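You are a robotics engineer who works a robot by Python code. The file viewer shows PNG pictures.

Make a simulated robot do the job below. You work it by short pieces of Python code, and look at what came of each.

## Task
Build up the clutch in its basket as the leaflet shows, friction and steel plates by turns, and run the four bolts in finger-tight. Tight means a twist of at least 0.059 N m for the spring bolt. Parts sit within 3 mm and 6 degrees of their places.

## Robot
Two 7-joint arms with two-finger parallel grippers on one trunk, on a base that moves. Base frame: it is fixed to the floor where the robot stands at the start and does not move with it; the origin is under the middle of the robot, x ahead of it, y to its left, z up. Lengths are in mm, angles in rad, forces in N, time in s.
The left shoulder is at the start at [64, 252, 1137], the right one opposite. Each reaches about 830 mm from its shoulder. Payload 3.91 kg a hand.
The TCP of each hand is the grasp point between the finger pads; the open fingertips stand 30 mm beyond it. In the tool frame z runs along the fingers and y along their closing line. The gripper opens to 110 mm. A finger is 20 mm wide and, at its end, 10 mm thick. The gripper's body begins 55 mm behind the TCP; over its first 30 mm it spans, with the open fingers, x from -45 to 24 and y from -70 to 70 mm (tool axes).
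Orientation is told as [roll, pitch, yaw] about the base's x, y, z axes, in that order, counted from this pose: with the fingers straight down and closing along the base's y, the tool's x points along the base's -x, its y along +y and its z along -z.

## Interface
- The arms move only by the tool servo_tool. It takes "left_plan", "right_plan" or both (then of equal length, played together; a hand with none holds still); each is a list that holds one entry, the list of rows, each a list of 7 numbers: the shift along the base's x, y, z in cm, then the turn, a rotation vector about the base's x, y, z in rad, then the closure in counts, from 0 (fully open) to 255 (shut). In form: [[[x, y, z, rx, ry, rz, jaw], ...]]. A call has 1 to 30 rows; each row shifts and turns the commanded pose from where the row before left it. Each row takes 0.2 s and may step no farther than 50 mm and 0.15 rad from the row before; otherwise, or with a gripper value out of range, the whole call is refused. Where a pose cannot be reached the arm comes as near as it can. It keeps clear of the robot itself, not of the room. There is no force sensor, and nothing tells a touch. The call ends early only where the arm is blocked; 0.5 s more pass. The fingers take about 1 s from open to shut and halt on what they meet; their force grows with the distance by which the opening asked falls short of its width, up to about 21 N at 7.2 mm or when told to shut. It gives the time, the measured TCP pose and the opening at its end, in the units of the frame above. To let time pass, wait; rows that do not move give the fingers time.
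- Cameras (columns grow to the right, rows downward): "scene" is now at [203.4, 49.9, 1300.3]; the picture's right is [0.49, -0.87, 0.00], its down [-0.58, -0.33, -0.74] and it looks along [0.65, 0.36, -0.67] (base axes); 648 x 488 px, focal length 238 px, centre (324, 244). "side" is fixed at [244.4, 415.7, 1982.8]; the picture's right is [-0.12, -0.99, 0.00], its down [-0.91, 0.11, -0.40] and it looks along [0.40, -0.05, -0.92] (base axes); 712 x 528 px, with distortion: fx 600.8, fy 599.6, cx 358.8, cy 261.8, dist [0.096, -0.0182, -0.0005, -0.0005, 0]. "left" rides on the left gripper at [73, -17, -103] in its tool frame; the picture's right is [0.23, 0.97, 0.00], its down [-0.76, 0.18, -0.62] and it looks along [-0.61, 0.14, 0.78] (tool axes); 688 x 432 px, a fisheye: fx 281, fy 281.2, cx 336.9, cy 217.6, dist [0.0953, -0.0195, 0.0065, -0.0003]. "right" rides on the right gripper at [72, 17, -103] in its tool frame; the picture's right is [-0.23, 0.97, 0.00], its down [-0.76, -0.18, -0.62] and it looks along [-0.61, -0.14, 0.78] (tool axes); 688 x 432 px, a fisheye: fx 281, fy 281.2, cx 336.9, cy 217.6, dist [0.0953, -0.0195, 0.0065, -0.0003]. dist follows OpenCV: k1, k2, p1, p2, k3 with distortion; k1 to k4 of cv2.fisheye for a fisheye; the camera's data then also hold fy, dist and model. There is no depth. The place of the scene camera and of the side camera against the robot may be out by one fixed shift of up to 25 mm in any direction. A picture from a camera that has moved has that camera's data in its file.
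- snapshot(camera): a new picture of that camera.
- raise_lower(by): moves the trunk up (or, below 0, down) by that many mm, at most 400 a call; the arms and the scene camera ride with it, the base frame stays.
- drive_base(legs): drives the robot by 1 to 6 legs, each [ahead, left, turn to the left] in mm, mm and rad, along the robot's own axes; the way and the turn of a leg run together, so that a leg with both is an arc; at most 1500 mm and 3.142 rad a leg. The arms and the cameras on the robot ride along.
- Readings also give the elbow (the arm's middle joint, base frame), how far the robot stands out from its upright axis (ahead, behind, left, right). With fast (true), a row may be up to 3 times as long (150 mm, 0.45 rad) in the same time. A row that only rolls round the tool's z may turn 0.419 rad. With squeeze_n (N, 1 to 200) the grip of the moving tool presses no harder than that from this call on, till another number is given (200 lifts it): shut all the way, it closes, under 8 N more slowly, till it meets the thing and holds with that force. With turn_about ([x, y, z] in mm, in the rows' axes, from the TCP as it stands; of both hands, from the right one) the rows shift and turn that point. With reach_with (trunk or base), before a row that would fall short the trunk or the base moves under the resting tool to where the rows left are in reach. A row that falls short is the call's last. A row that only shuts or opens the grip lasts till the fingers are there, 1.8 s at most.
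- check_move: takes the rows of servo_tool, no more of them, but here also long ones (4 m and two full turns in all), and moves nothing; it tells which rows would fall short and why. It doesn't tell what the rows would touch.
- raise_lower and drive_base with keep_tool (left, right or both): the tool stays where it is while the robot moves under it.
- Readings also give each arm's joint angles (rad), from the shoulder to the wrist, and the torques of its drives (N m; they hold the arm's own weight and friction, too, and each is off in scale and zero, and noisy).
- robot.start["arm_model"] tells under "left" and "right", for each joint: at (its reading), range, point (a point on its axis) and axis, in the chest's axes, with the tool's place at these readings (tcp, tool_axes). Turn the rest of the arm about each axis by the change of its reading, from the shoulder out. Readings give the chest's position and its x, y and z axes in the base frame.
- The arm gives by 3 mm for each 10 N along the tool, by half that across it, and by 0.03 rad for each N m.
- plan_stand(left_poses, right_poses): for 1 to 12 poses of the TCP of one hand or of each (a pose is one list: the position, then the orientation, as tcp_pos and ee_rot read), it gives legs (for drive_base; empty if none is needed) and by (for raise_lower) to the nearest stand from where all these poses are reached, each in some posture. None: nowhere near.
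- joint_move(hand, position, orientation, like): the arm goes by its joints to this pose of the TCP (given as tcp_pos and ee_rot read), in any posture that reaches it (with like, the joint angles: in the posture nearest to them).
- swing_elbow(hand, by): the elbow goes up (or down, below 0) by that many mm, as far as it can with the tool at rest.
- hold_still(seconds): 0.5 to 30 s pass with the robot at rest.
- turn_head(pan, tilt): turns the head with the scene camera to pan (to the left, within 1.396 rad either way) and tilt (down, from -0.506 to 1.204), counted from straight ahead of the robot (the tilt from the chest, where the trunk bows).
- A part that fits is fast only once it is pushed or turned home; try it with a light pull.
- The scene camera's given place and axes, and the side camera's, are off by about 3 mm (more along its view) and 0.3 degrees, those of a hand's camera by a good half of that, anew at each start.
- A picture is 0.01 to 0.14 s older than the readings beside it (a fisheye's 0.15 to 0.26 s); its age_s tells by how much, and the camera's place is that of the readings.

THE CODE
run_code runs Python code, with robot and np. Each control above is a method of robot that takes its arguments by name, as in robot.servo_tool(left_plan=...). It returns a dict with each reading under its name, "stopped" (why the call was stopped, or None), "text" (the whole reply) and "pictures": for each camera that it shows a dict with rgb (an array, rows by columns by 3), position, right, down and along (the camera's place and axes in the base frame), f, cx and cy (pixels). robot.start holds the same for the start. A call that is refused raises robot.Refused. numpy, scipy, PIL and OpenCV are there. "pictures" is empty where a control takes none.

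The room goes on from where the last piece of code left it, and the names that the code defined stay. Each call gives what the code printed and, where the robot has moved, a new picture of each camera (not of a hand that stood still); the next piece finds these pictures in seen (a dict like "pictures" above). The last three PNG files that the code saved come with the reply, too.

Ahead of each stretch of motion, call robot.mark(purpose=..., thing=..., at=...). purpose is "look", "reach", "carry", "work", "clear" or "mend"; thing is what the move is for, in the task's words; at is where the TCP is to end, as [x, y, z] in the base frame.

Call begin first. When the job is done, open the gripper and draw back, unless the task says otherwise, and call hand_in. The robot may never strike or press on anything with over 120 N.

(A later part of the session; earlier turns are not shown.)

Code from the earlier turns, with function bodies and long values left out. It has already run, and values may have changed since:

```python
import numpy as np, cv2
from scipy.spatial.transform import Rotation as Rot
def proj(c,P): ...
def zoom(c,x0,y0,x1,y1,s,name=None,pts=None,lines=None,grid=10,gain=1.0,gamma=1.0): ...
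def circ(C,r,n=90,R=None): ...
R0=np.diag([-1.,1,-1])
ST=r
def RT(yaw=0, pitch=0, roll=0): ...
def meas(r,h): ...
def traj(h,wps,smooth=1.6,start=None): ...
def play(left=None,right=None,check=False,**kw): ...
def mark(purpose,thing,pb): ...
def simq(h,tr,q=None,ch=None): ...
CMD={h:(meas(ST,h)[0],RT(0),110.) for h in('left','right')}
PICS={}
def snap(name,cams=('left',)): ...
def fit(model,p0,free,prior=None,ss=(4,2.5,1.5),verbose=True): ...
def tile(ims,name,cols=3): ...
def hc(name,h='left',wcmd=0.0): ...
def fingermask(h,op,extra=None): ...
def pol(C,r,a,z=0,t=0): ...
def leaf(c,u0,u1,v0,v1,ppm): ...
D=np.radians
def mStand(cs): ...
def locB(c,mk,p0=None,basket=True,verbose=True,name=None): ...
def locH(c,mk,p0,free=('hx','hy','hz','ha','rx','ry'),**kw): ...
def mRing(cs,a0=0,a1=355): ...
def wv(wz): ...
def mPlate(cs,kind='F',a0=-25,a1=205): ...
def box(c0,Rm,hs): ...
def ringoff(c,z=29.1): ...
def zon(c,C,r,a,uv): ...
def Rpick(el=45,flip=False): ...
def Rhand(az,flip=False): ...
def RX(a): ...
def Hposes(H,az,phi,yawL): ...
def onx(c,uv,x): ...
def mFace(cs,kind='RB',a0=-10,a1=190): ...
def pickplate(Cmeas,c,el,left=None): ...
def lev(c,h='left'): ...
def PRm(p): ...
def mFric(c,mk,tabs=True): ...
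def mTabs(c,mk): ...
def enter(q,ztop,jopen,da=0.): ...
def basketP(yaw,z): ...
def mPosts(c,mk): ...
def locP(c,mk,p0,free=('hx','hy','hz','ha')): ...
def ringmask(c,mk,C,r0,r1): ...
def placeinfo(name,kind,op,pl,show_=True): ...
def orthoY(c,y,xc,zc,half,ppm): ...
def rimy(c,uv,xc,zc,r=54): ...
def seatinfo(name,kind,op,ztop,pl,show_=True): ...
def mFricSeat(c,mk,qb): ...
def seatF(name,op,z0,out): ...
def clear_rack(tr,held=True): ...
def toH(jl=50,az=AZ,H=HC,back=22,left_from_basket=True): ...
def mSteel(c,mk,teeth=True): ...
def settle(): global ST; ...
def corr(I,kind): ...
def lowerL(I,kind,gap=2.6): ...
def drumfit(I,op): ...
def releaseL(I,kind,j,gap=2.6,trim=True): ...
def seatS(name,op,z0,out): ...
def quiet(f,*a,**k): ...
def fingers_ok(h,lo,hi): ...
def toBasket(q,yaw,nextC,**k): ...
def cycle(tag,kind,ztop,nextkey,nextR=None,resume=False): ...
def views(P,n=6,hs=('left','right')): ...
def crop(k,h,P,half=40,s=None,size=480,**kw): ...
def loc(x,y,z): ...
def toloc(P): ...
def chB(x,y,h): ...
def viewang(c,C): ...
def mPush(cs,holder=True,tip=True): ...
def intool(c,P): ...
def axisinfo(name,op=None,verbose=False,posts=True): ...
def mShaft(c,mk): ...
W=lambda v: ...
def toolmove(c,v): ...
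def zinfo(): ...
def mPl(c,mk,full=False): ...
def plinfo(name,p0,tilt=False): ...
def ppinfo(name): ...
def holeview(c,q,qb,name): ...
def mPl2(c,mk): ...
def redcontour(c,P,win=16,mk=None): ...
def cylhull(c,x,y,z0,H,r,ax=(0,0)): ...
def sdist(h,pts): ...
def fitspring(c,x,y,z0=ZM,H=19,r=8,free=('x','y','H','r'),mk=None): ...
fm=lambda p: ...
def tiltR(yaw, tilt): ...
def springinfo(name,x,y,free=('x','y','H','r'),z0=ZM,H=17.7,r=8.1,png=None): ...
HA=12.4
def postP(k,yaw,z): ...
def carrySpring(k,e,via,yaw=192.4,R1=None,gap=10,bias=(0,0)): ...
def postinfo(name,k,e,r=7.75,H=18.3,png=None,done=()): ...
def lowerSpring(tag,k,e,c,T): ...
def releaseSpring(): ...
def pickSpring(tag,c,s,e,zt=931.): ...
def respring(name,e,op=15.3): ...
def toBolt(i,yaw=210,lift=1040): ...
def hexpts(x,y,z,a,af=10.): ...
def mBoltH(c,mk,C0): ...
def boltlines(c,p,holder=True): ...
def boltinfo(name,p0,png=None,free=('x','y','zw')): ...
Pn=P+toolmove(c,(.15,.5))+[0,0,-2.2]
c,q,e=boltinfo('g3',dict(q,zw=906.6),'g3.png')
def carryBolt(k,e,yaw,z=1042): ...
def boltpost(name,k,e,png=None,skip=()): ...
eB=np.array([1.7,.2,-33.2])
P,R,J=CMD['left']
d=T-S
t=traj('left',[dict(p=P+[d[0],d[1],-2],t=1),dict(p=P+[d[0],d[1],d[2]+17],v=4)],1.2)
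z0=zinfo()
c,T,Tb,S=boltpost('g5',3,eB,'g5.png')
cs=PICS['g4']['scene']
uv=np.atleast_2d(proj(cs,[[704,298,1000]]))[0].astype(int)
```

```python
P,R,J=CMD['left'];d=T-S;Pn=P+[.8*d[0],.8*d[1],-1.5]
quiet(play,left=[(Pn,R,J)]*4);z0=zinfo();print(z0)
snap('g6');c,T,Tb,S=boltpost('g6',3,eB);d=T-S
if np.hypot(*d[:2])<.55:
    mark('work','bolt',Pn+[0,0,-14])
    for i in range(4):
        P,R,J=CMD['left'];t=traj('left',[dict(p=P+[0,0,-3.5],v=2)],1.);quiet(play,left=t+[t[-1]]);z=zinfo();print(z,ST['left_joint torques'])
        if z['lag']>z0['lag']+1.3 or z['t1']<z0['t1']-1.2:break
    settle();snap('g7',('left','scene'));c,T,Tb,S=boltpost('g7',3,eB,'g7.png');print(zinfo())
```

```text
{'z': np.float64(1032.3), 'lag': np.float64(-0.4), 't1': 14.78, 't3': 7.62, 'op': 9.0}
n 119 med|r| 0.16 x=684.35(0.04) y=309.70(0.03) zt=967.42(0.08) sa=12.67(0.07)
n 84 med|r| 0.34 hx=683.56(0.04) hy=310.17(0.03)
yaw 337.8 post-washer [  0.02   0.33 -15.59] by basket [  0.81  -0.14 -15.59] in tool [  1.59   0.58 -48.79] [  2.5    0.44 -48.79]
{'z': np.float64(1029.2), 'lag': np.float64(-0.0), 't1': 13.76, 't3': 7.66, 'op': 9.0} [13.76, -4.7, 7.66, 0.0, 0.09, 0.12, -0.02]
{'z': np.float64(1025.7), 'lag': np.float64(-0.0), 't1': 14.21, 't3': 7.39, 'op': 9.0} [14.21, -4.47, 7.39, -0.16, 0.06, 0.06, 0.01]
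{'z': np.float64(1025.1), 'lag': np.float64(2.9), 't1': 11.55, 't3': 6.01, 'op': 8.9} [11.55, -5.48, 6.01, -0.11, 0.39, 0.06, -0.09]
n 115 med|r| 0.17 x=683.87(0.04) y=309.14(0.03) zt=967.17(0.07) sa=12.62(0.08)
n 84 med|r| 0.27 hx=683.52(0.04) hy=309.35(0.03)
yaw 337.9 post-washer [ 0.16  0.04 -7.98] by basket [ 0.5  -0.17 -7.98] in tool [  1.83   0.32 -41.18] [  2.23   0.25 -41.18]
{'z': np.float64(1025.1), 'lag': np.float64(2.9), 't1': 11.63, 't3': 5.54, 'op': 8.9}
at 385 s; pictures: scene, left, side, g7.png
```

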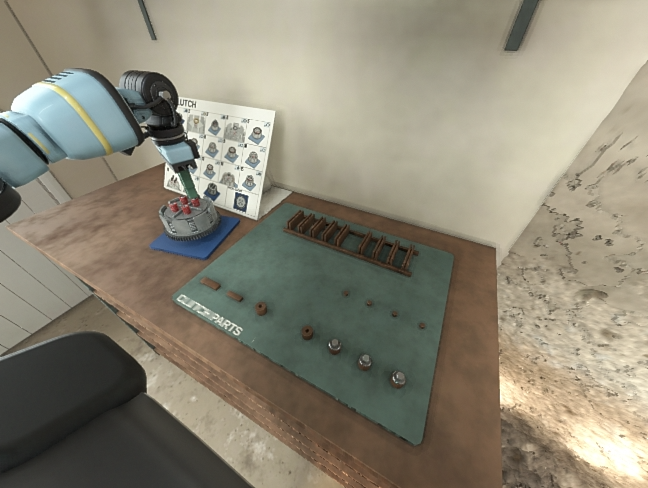

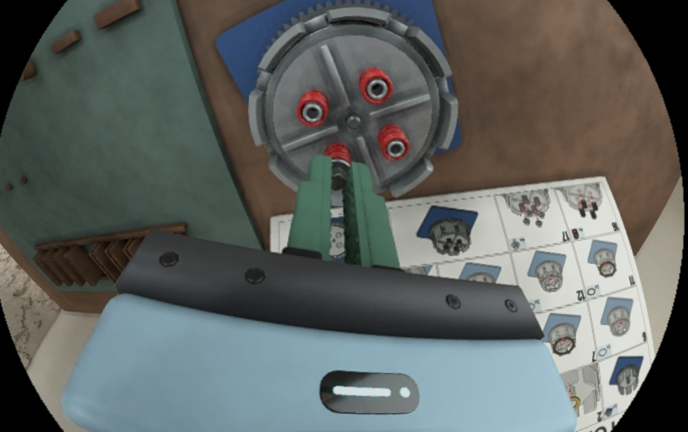

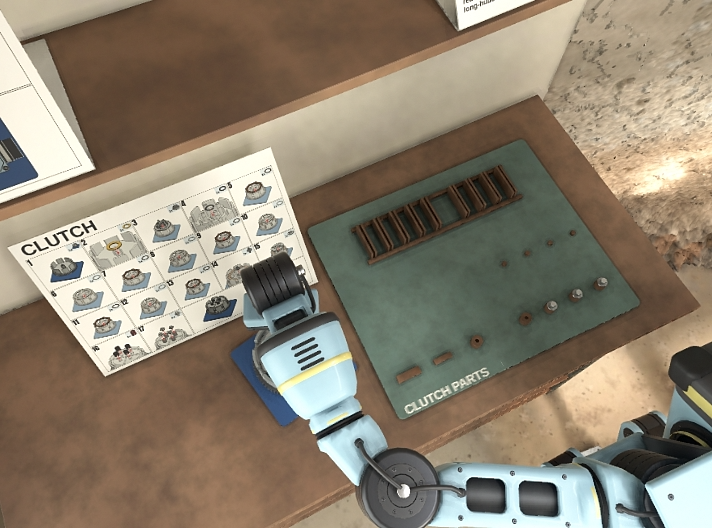

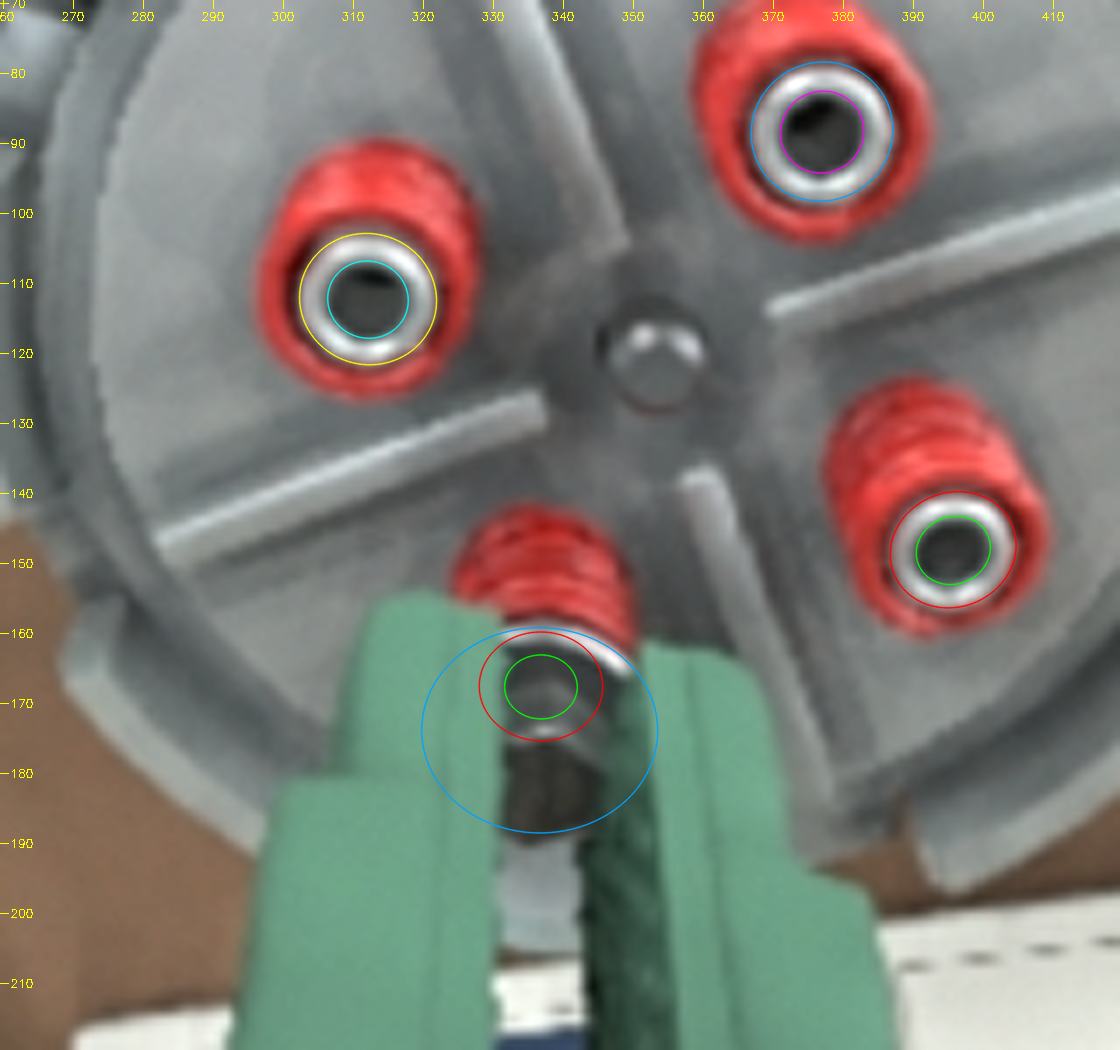

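```python
def yawof(R):return np.degrees(np.arctan2(-R[1,0],-R[0,0]))
def rollrows(deg,start=None,j=None,vmax=0.40,ramp=True):
    P,R,J=start or CMD['left'];J=J if j is None else j;a=abs(D(deg))
    n=int(np.ceil(a/vmax+(1 if ramp else 0)));wt=np.ones(n)
    if ramp and n>2:wt[0]=wt[-1]=.5
    ang=np.cumsum(wt/wt.sum()*D(deg));assert np.abs(np.diff(np.r_[0,ang])).max()<=vmax+1e-6
    return [(P,Rot.from_euler('z',x).as_matrix()@R,J) for x in ang]
def st():
    p,R=meas(ST,'left');t=ST['left_joint torques']
    print('yaw %.1f (cmd %.1f) z %.1f lag %.1f xyerr %s op %.1f q7 %.2f tau7 %.2f t1 %.1f t3 %.1f t5 %.2f t6 %.2f clock %.0f'%(yawof(R)%360,yawof(CMD['left'][1])%360,p[2],p[2]-CMD['left'][0][2],(p-CMD['left'][0])[:2].round(1),ST['left_opening'],ST['left_joint angles'][6],t[6],t[0],t[2],t[4],t[5],ST['clock']))
st()
t=rollrows(-120,vmax=.3);quiet(play,left=t+[t[-1]]*2);st();snap('g8');c,T,Tb,S=boltpost('g8',3,eB,'g8.png')
```

```text
yaw 337.9 (cmd 338.0) z 1025.1 lag 2.9 xyerr [ 0.5 -1.6] op 8.9 q7 2.74 tau7 -0.03 t1 11.6 t3 5.5 t5 0.30 t6 0.07 clock 385
yaw 217.8 (cmd 218.0) z 1025.2 lag 3.0 xyerr [ 1.  -0.3] op 8.9 q7 0.65 tau7 -0.05 t1 11.4 t3 5.9 t5 0.31 t6 0.76 clock 388
n 118 med|r| 0.15 x=681.82(0.04) y=311.26(0.04) zt=967.96(0.09) sa=12.08(0.06)
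n 56 med|r| 0.26 hx=681.80(0.05) hy=310.90(0.05)
yaw 217.7 post-washer [-0.33  0.38 -7.26] by basket [-0.31  0.74 -7.26] in tool [  1.78  -0.34 -40.45] [  1.54  -0.61 -40.45]
at 388 s; pictures: scene, left, side, g8.png
```

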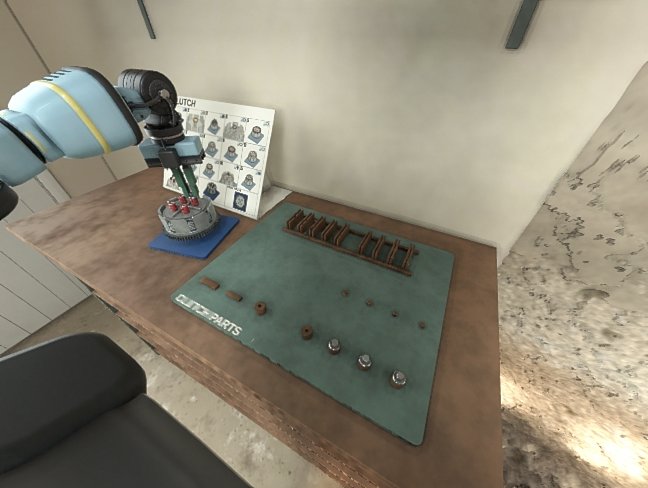

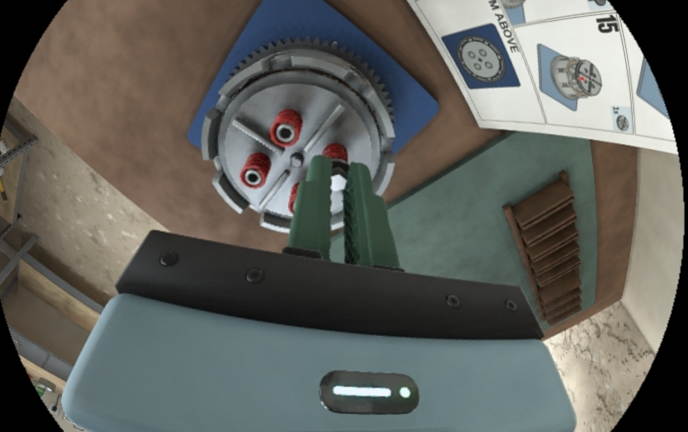

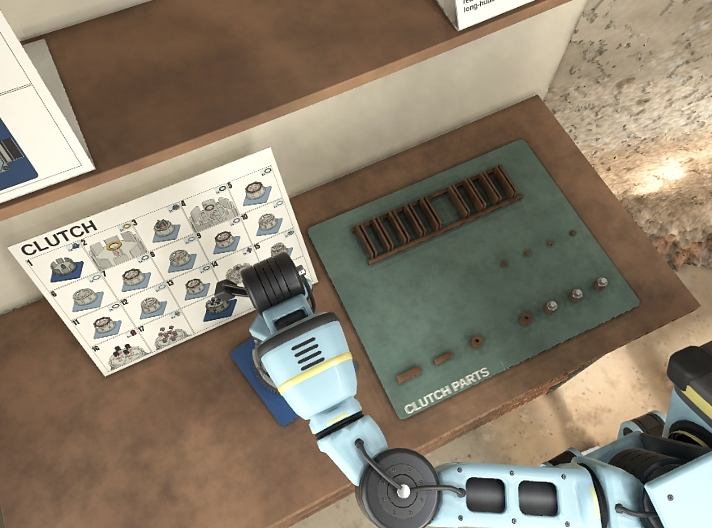

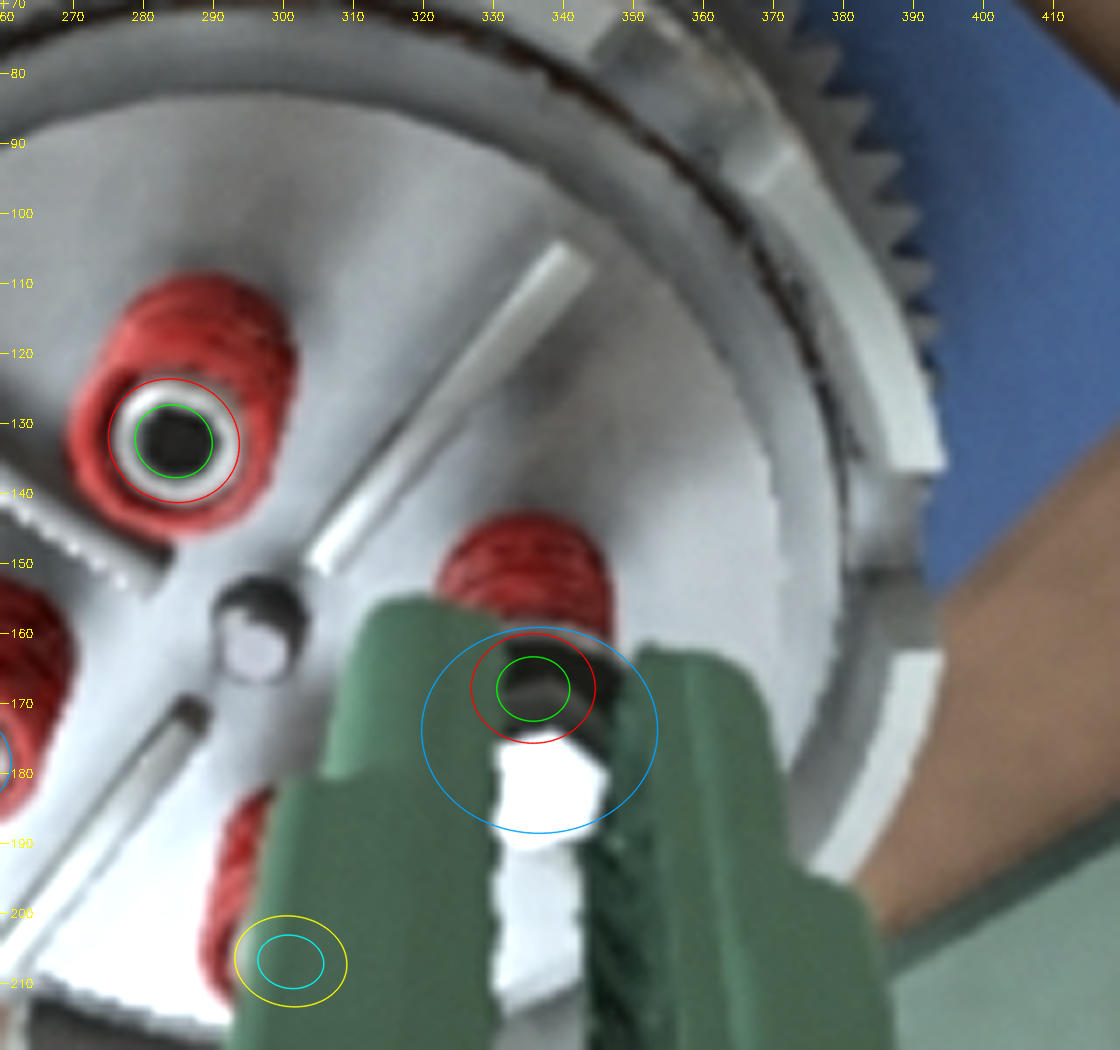

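```python
t=rollrows(-195,vmax=.36);quiet(play,left=t+[t[-1]]*2);st();snap('g9');c,T,Tb,S=boltpost('g9',3,eB,'g9.png');print(ST['left_joint torques'])
```

```text
yaw 22.9 (cmd 23.0) z 1024.2 lag 2.0 xyerr [ 0.2 -0.3] op 8.9 q7 -2.75 tau7 -0.04 t1 12.2 t3 6.4 t5 -0.16 t6 0.07 clock 390
n 123 med|r| 0.14 x=684.48(0.03) y=311.92(0.03) zt=967.40(0.08) sa=12.26(0.06)
n 66 med|r| 0.21 hx=683.96(0.04) hy=312.06(0.04)
yaw 22.9 post-washer [ 0.18  0.53 -6.8 ] by basket [ 0.7   0.39 -6.8 ] in tool [  2.03   0.64 -40.  ] [  2.46   0.31 -40.01]
[12.22, -3.69, 6.41, -0.48, -0.16, 0.07, -0.04]
at 390 s; pictures: scene, left, side, g9.png
```

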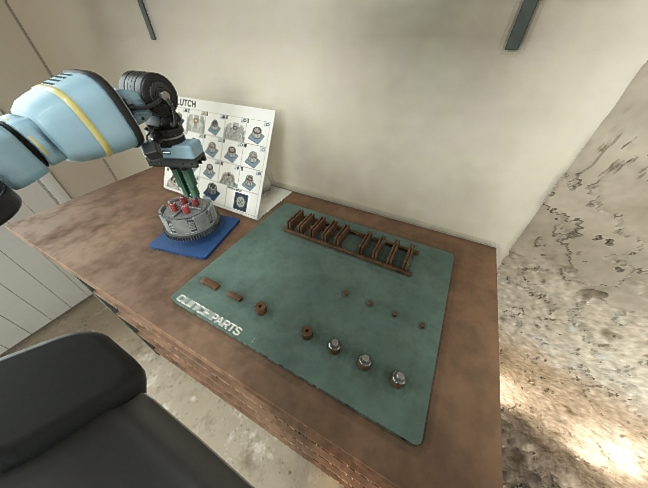

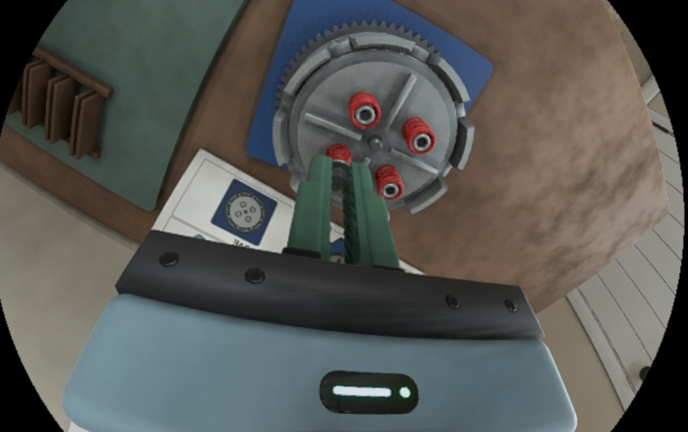

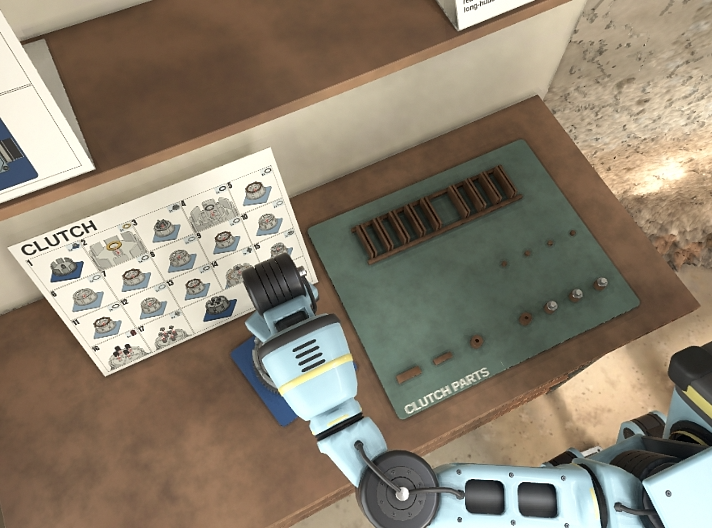

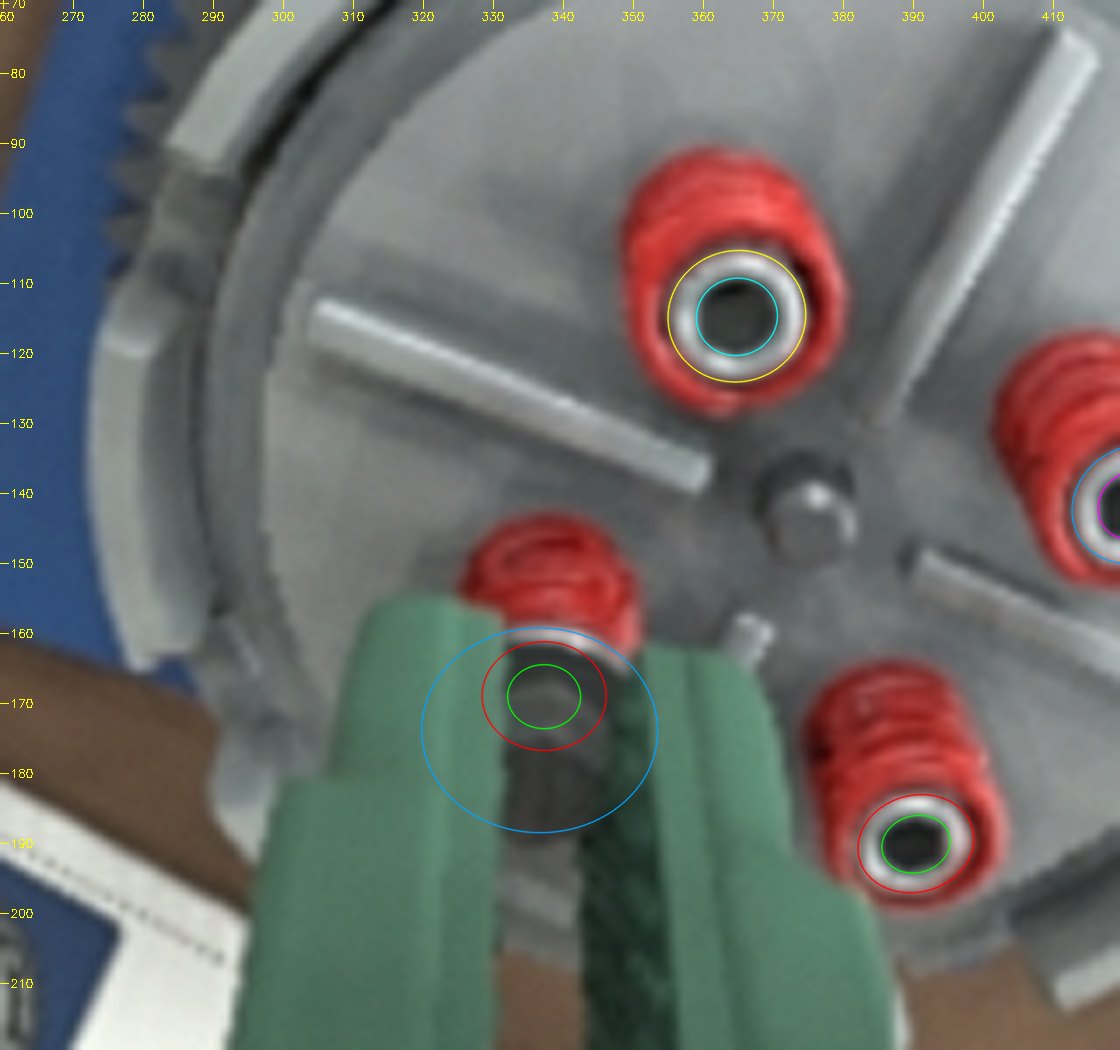

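```python
snap('g9s',('side',))
a=PICS['g1']['side'];b=PICS['g9s']['side'];p0_=PICS['p0']['side']
def shift(a,b,box):
    x0,y0,x1,y1=box;A_=a['rgb'][y0:y1,x0:x1].astype(np.float32);B_=b['rgb'][y0:y1,x0:x1].astype(np.float32)
    f=lambda I:(I[...,2]-I[...,0])/(I.sum(2)+1)
    w=np.eye(2,3,dtype=np.float32)
    cc,w=cv2.findTransformECC(f(A_).astype(np.float32),f(B_).astype(np.float32),w,cv2.MOTION_TRANSLATION,(3,100,1e-6),None,3);return w[:,2].round(2),round(cc,3)
for nm,box in(('left corner',(224,342,246,368)),('bottom corner',(268,408,296,434)),('right corner',(345,358,364,382))):
    for ref,n in((p0_,'start'),(a,'g1')):
        try:print(nm,n,shift(ref,b,box))
        except Exception as ex:print(nm,n,'fail')
tile([zoom(x,220,290,370,440,4) for x in(p0_,a,b)],'stand.png')
```

```text
left corner start (array([ 0.01, -0.  ], dtype=float32), 1.0)
left corner g1 (array([ 0.02, -0.06], dtype=float32), 1.0)
bottom corner start (array([-0.12,  0.14], dtype=float32), 0.99)
bottom corner g1 (array([-0.12,  0.17], dtype=float32), 0.99)
right corner start (array([2.27, 2.73], dtype=float32), 0.81)
right corner g1 (array([2.28, 2.7 ], dtype=float32), 0.813)
at 390 s; pictures: stand.png
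```

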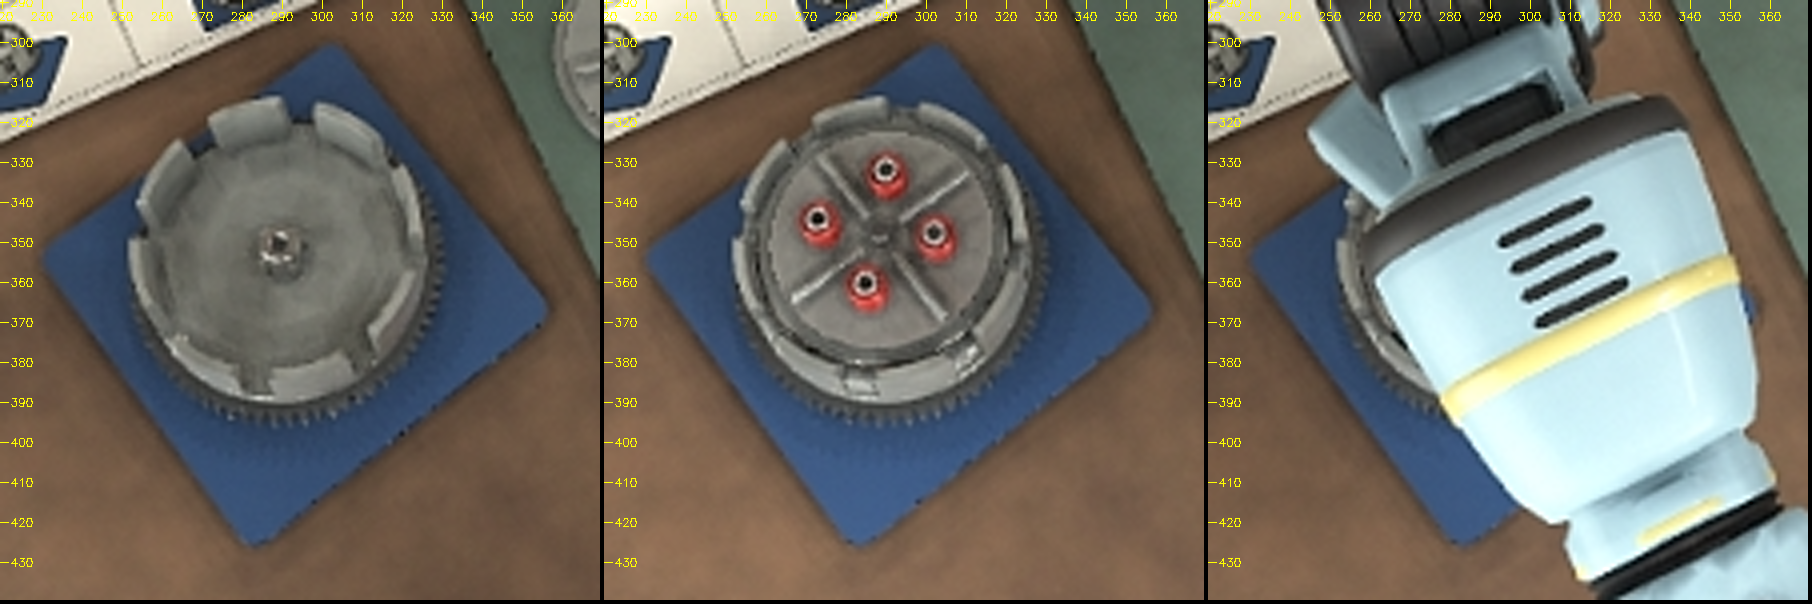

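```python
P,R,J=CMD['left'];Pn=P+[0,0,1.9]
t=[(Pn,R,0.),(Pn,R,19.)];t+=rollrows(300,t[-1],vmax=.41);quiet(play,left=t+[t[-1]]*2);st();snap('g10')
c,T,Tb,S=boltpost('g10',3,eB)
def boltview(c,T,zw,a,name=None,s=12):
    p=dict(x=T[0],y=T[1],zw=zw,rw=9.35,hh=8,a=a)
    return tile([zoom(c,305,135,375,205,s,gain=1.4),zoom(c,305,135,375,205,s,gain=1.4,lines=boltlines(c,p,False))],name,cols=2)
boltview(c,T,T[2]+6.8,23,'g10.png')
```

```text
yaw 323.3 (cmd 323.0) z 1024.5 lag 0.4 xyerr [ 0.7 -0.5] op 19.3 q7 2.49 tau7 -0.07 t1 14.0 t3 7.7 t5 0.05 t6 0.12 clock 394
n 118 med|r| 0.14 x=684.00(0.03) y=308.64(0.03) zt=967.12(0.07) sa=13.39(0.07)
n 80 med|r| 0.39 hx=683.08(0.04) hy=308.94(0.04)
yaw 323.1 post-washer [-0.56 -0.26 -7.08] by basket [ 0.35 -0.56 -7.08] in tool [  1.39  -0.36 -40.28] [  2.3   -0.05 -40.28]
at 394 s; pictures: scene, left, side, g10.png
```

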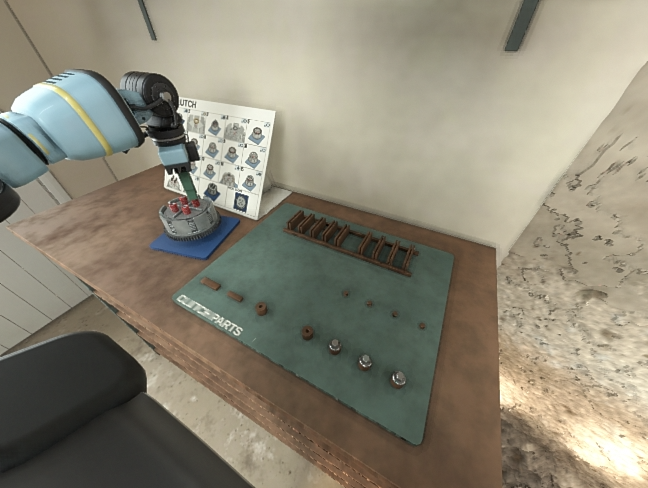

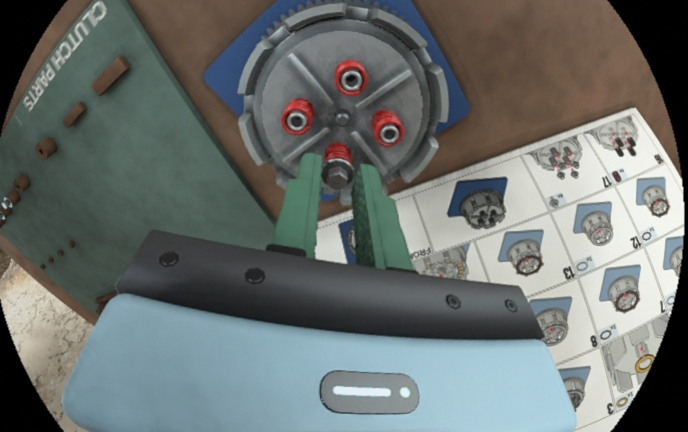

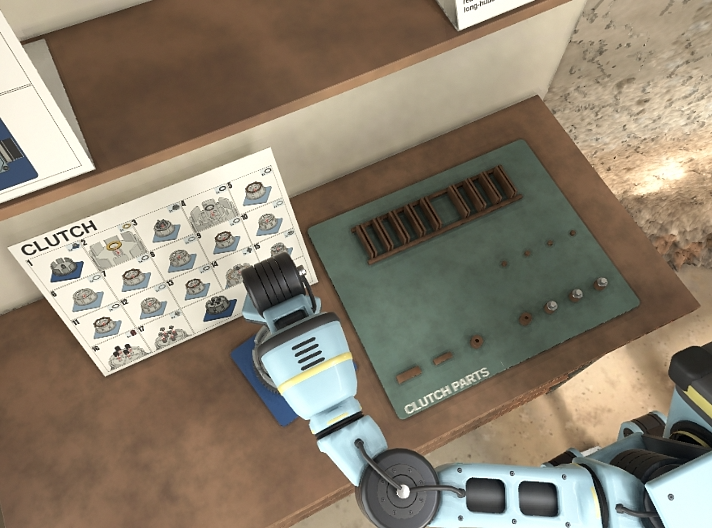

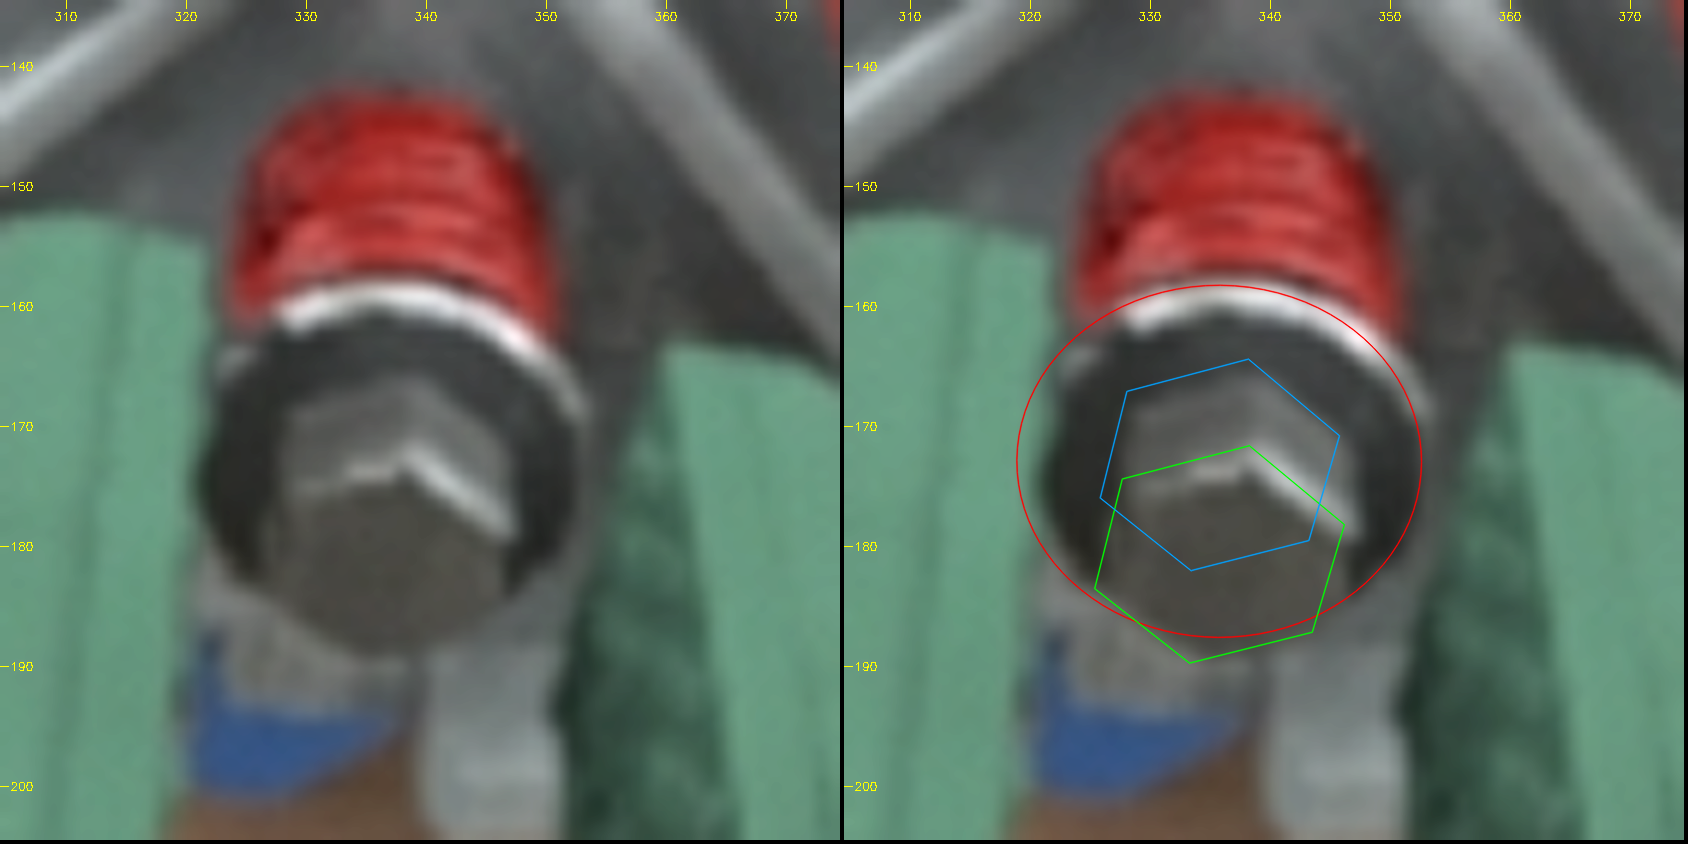

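```python
def stroke(deg=300,dz=.9,close=True,vmax=.41,rest=1):
    P,R,J=CMD['left'];t=([(P,R,0.)] if close else [])+([(P+[0,0,-dz],R,0.)] if dz else [])
    t+=rollrows(-deg,t[-1] if t else None,vmax=vmax);quiet(play,left=t+[t[-1]]*rest);st()
def back(deg=300,d=(0,0,0),rest=1):
    P,R,J=CMD['left'];t=[(P+np.array(d,float),R,19.)];t+=rollrows(deg,t[-1],vmax=.41);quiet(play,left=t+[t[-1]]*rest);st();assert ST['left_opening']>15
def okturn():
    assert 8.6<ST['left_opening']<9.3 and abs(ST['left_joint torques'][6]+.03)<.11,'resistance'
mark('work','bolt',CMD['left'][0]+[0,0,-4])
for i in range(3):
    stroke();okturn()
    if i<2:back()
settle();snap('g11');c,T,Tb,S=boltpost('g11',3,eB,'g11.png');st()
```

```text
yaw 22.7 (cmd 23.0) z 1023.0 lag -0.2 xyerr [-0.4 -1. ] op 9.0 q7 -2.76 tau7 -0.06 t1 14.3 t3 7.9 t5 -0.02 t6 0.17 clock 398
yaw 323.2 (cmd 323.0) z 1022.7 lag -0.5 xyerr [-0.6 -1. ] op 18.9 q7 2.49 tau7 -0.05 t1 15.2 t3 7.8 t5 -0.03 t6 0.23 clock 402
yaw 22.7 (cmd 23.0) z 1022.6 lag 0.3 xyerr [-0.7 -0.9] op 9.0 q7 -2.76 tau7 -0.04 t1 13.8 t3 7.5 t5 0.03 t6 0.18 clock 406
yaw 322.9 (cmd 323.0) z 1022.2 lag -0.1 xyerr [-0.6 -0.4] op 19.4 q7 2.48 tau7 -0.09 t1 14.7 t3 7.9 t5 0.06 t6 0.21 clock 409
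yaw 22.9 (cmd 23.0) z 1021.8 lag 0.4 xyerr [-0.1 -2. ] op 9.0 q7 -2.75 tau7 -0.04 t1 13.7 t3 7.4 t5 -0.14 t6 0.32 clock 413
n 122 med|r| 0.18 x=683.70(0.03) y=310.77(0.04) zt=967.93(0.08) sa=12.46(0.06)
n 67 med|r| 0.20 hx=682.79(0.04) hy=311.01(0.03)
yaw 22.9 post-washer [-0.5   0.1  -4.09] by basket [ 0.41 -0.14 -4.09] in tool [  1.27   0.48 -37.29] [  2.02  -0.09 -37.29]
yaw 22.9 (cmd 23.0) z 1021.8 lag 0.4 xyerr [-0.  -2.1] op 9.0 q7 -2.75 tau7 0.02 t1 14.7 t3 7.3 t5 0.06 t6 0.16 clock 414
at 414 s; pictures: scene, left, side, g11.png
```

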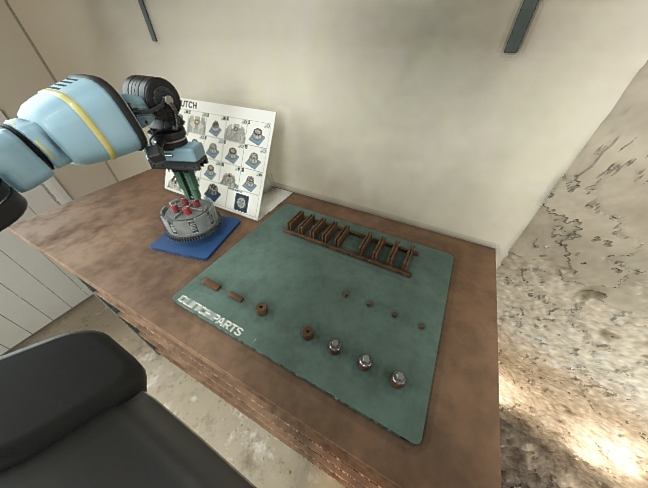

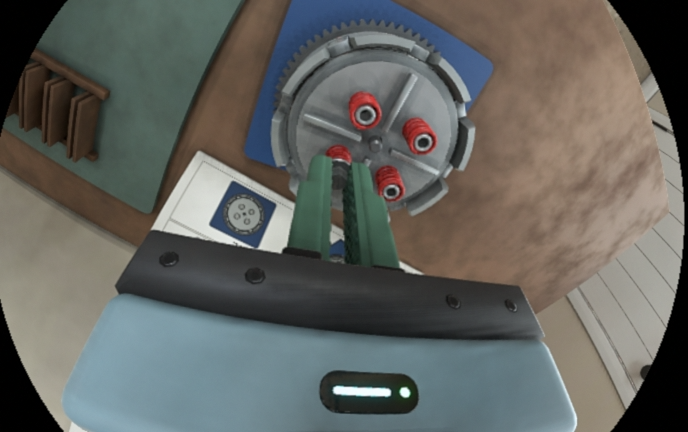

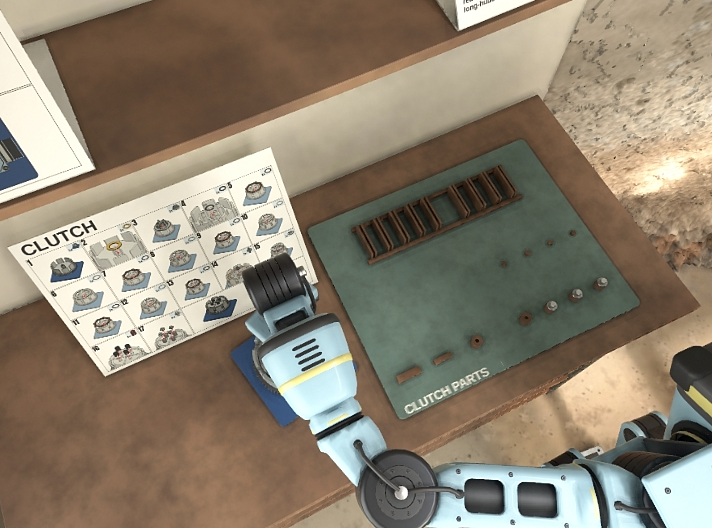

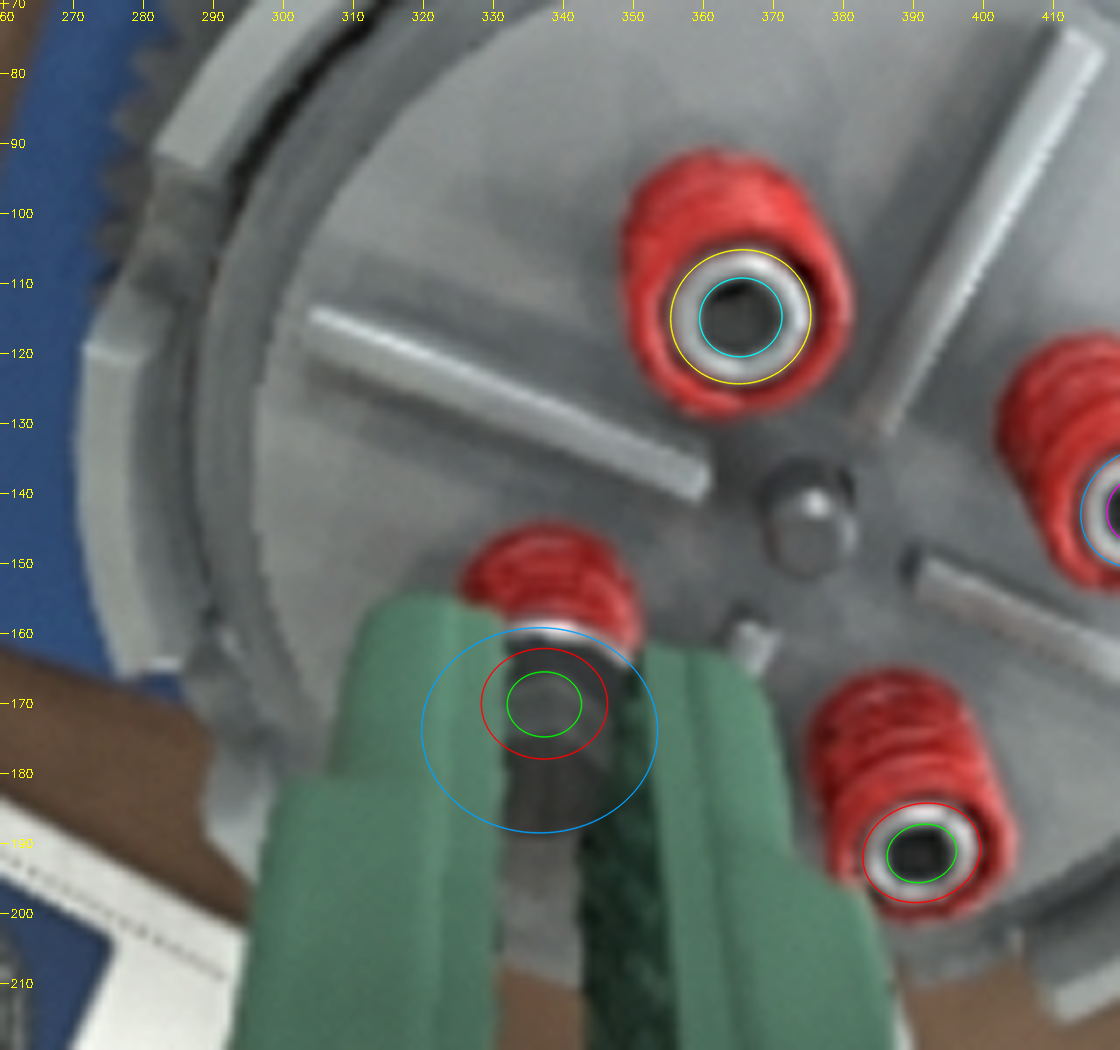

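```python
def resist():return ST['left_opening']>9.25 or abs(ST['left_joint torques'][6]+.03)>.12
back();stroke();TOT=315+4*300
if not resist():
    back()
    for i in range(3):
        stroke(100,.9 if i==0 else 0,close=(i==0),vmax=.36);TOT+=100
        if resist():break
print('turned',TOT,resist());settle();st();snap('g12');c,T,Tb,S=boltpost('g12',3,eB,'g12.png')
```

```text
yaw 323.0 (cmd 323.0) z 1021.6 lag 0.2 xyerr [-0.5 -1.9] op 18.9 q7 2.49 tau7 0.00 t1 14.8 t3 7.9 t5 -0.06 t6 0.12 clock 417
yaw 22.9 (cmd 23.0) z 1020.1 lag -0.4 xyerr [ 0.  -1.7] op 9.7 q7 -2.75 tau7 -0.15 t1 13.9 t3 7.3 t5 -0.05 t6 0.47 clock 421
turned 1515 True
yaw 22.9 (cmd 23.0) z 1020.1 lag -0.4 xyerr [ 0.  -1.7] op 9.7 q7 -2.75 tau7 -0.12 t1 14.7 t3 7.5 t5 -0.08 t6 0.32 clock 422
n 121 med|r| 0.17 x=683.55(0.03) y=310.82(0.03) zt=966.94(0.08) sa=12.37(0.06)
n 66 med|r| 0.23 hx=682.48(0.04) hy=311.12(0.04)
yaw 22.9 post-washer [-0.93 -0.08 -3.39] by basket [ 0.13 -0.38 -3.39] in tool [  0.81   0.48 -36.59] [  1.67  -0.21 -36.59]
at 422 s; pictures: scene, side, g12.png
```

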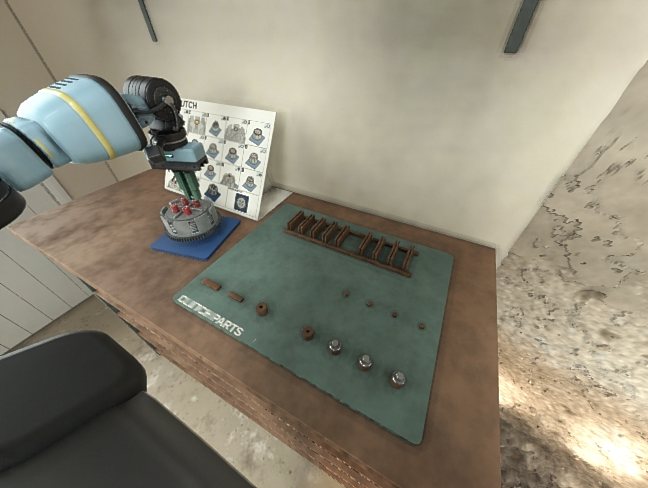

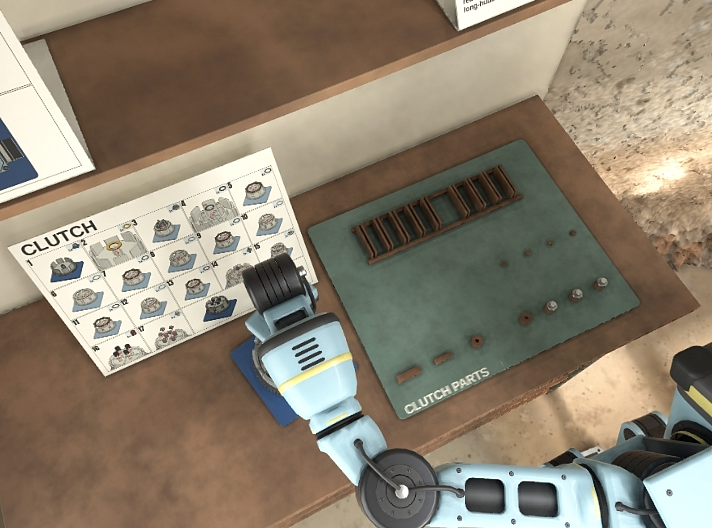

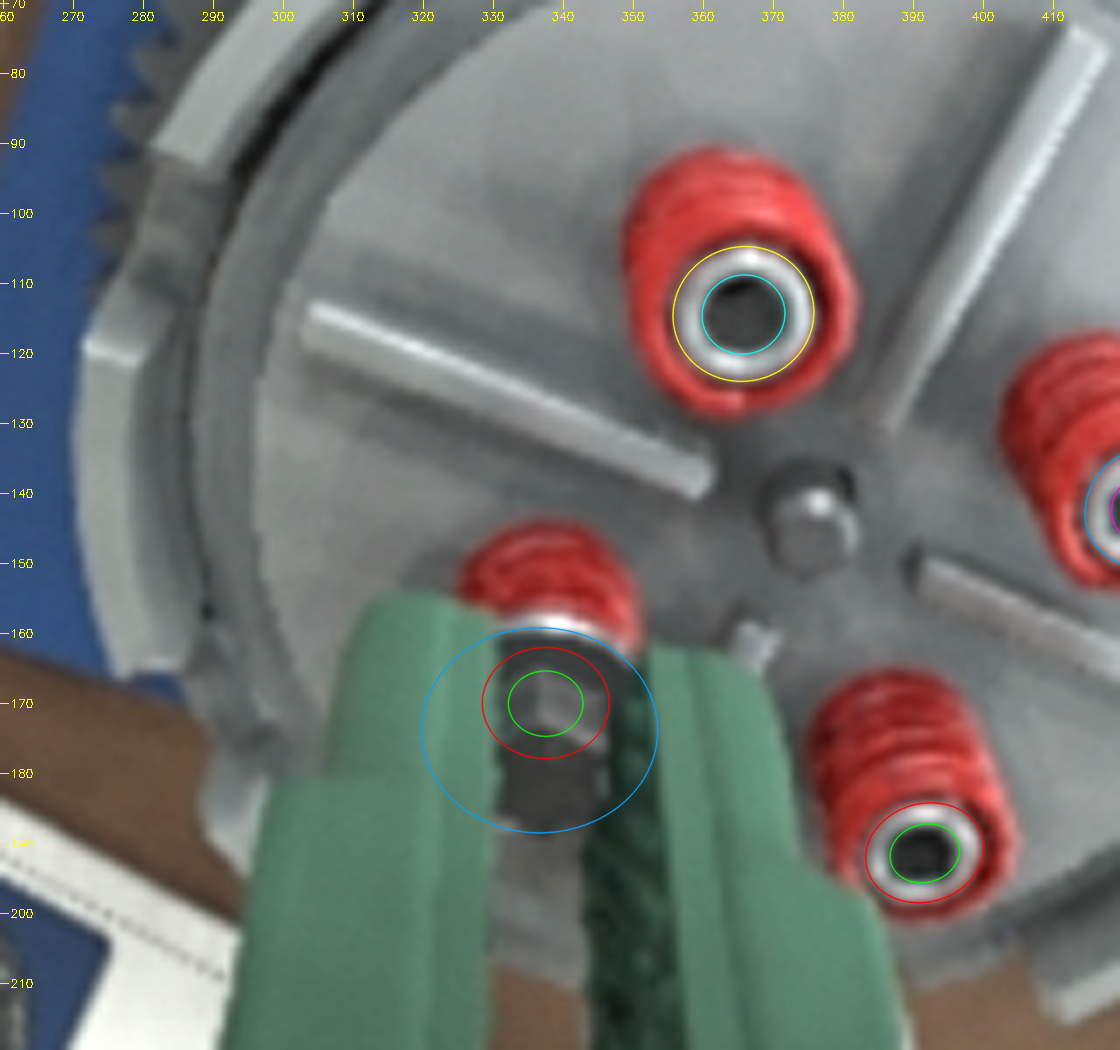

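```python
def tq(n=12):
    v=[]
    for i in range(n):
        r=robot.snapshot(camera='left')
        if 'left_joint torques' not in r:print(r.keys());break
        v.append(r['left_joint torques'])
    v=np.array(v);print('clock',r.get('clock'),'tau7 mean %.3f sd %.3f'%(v[:,6].mean(),v[:,6].std()),v[:,6]);return v[:,6].mean()
try:tq()
except Exception as ex:print(ex)
c=hc('g12');tile([zoom(hc(k),315,145,365,200,14,gain=2.2) for k in('g11','g12')],'g12z.png',cols=2)
```

```text
dict_keys(['stopped', 'text', 'taken', 'pictures'])
too many indices for array: array is 1-dimensional, but 2 were indexed
at 422 s; pictures: g12z.png
```

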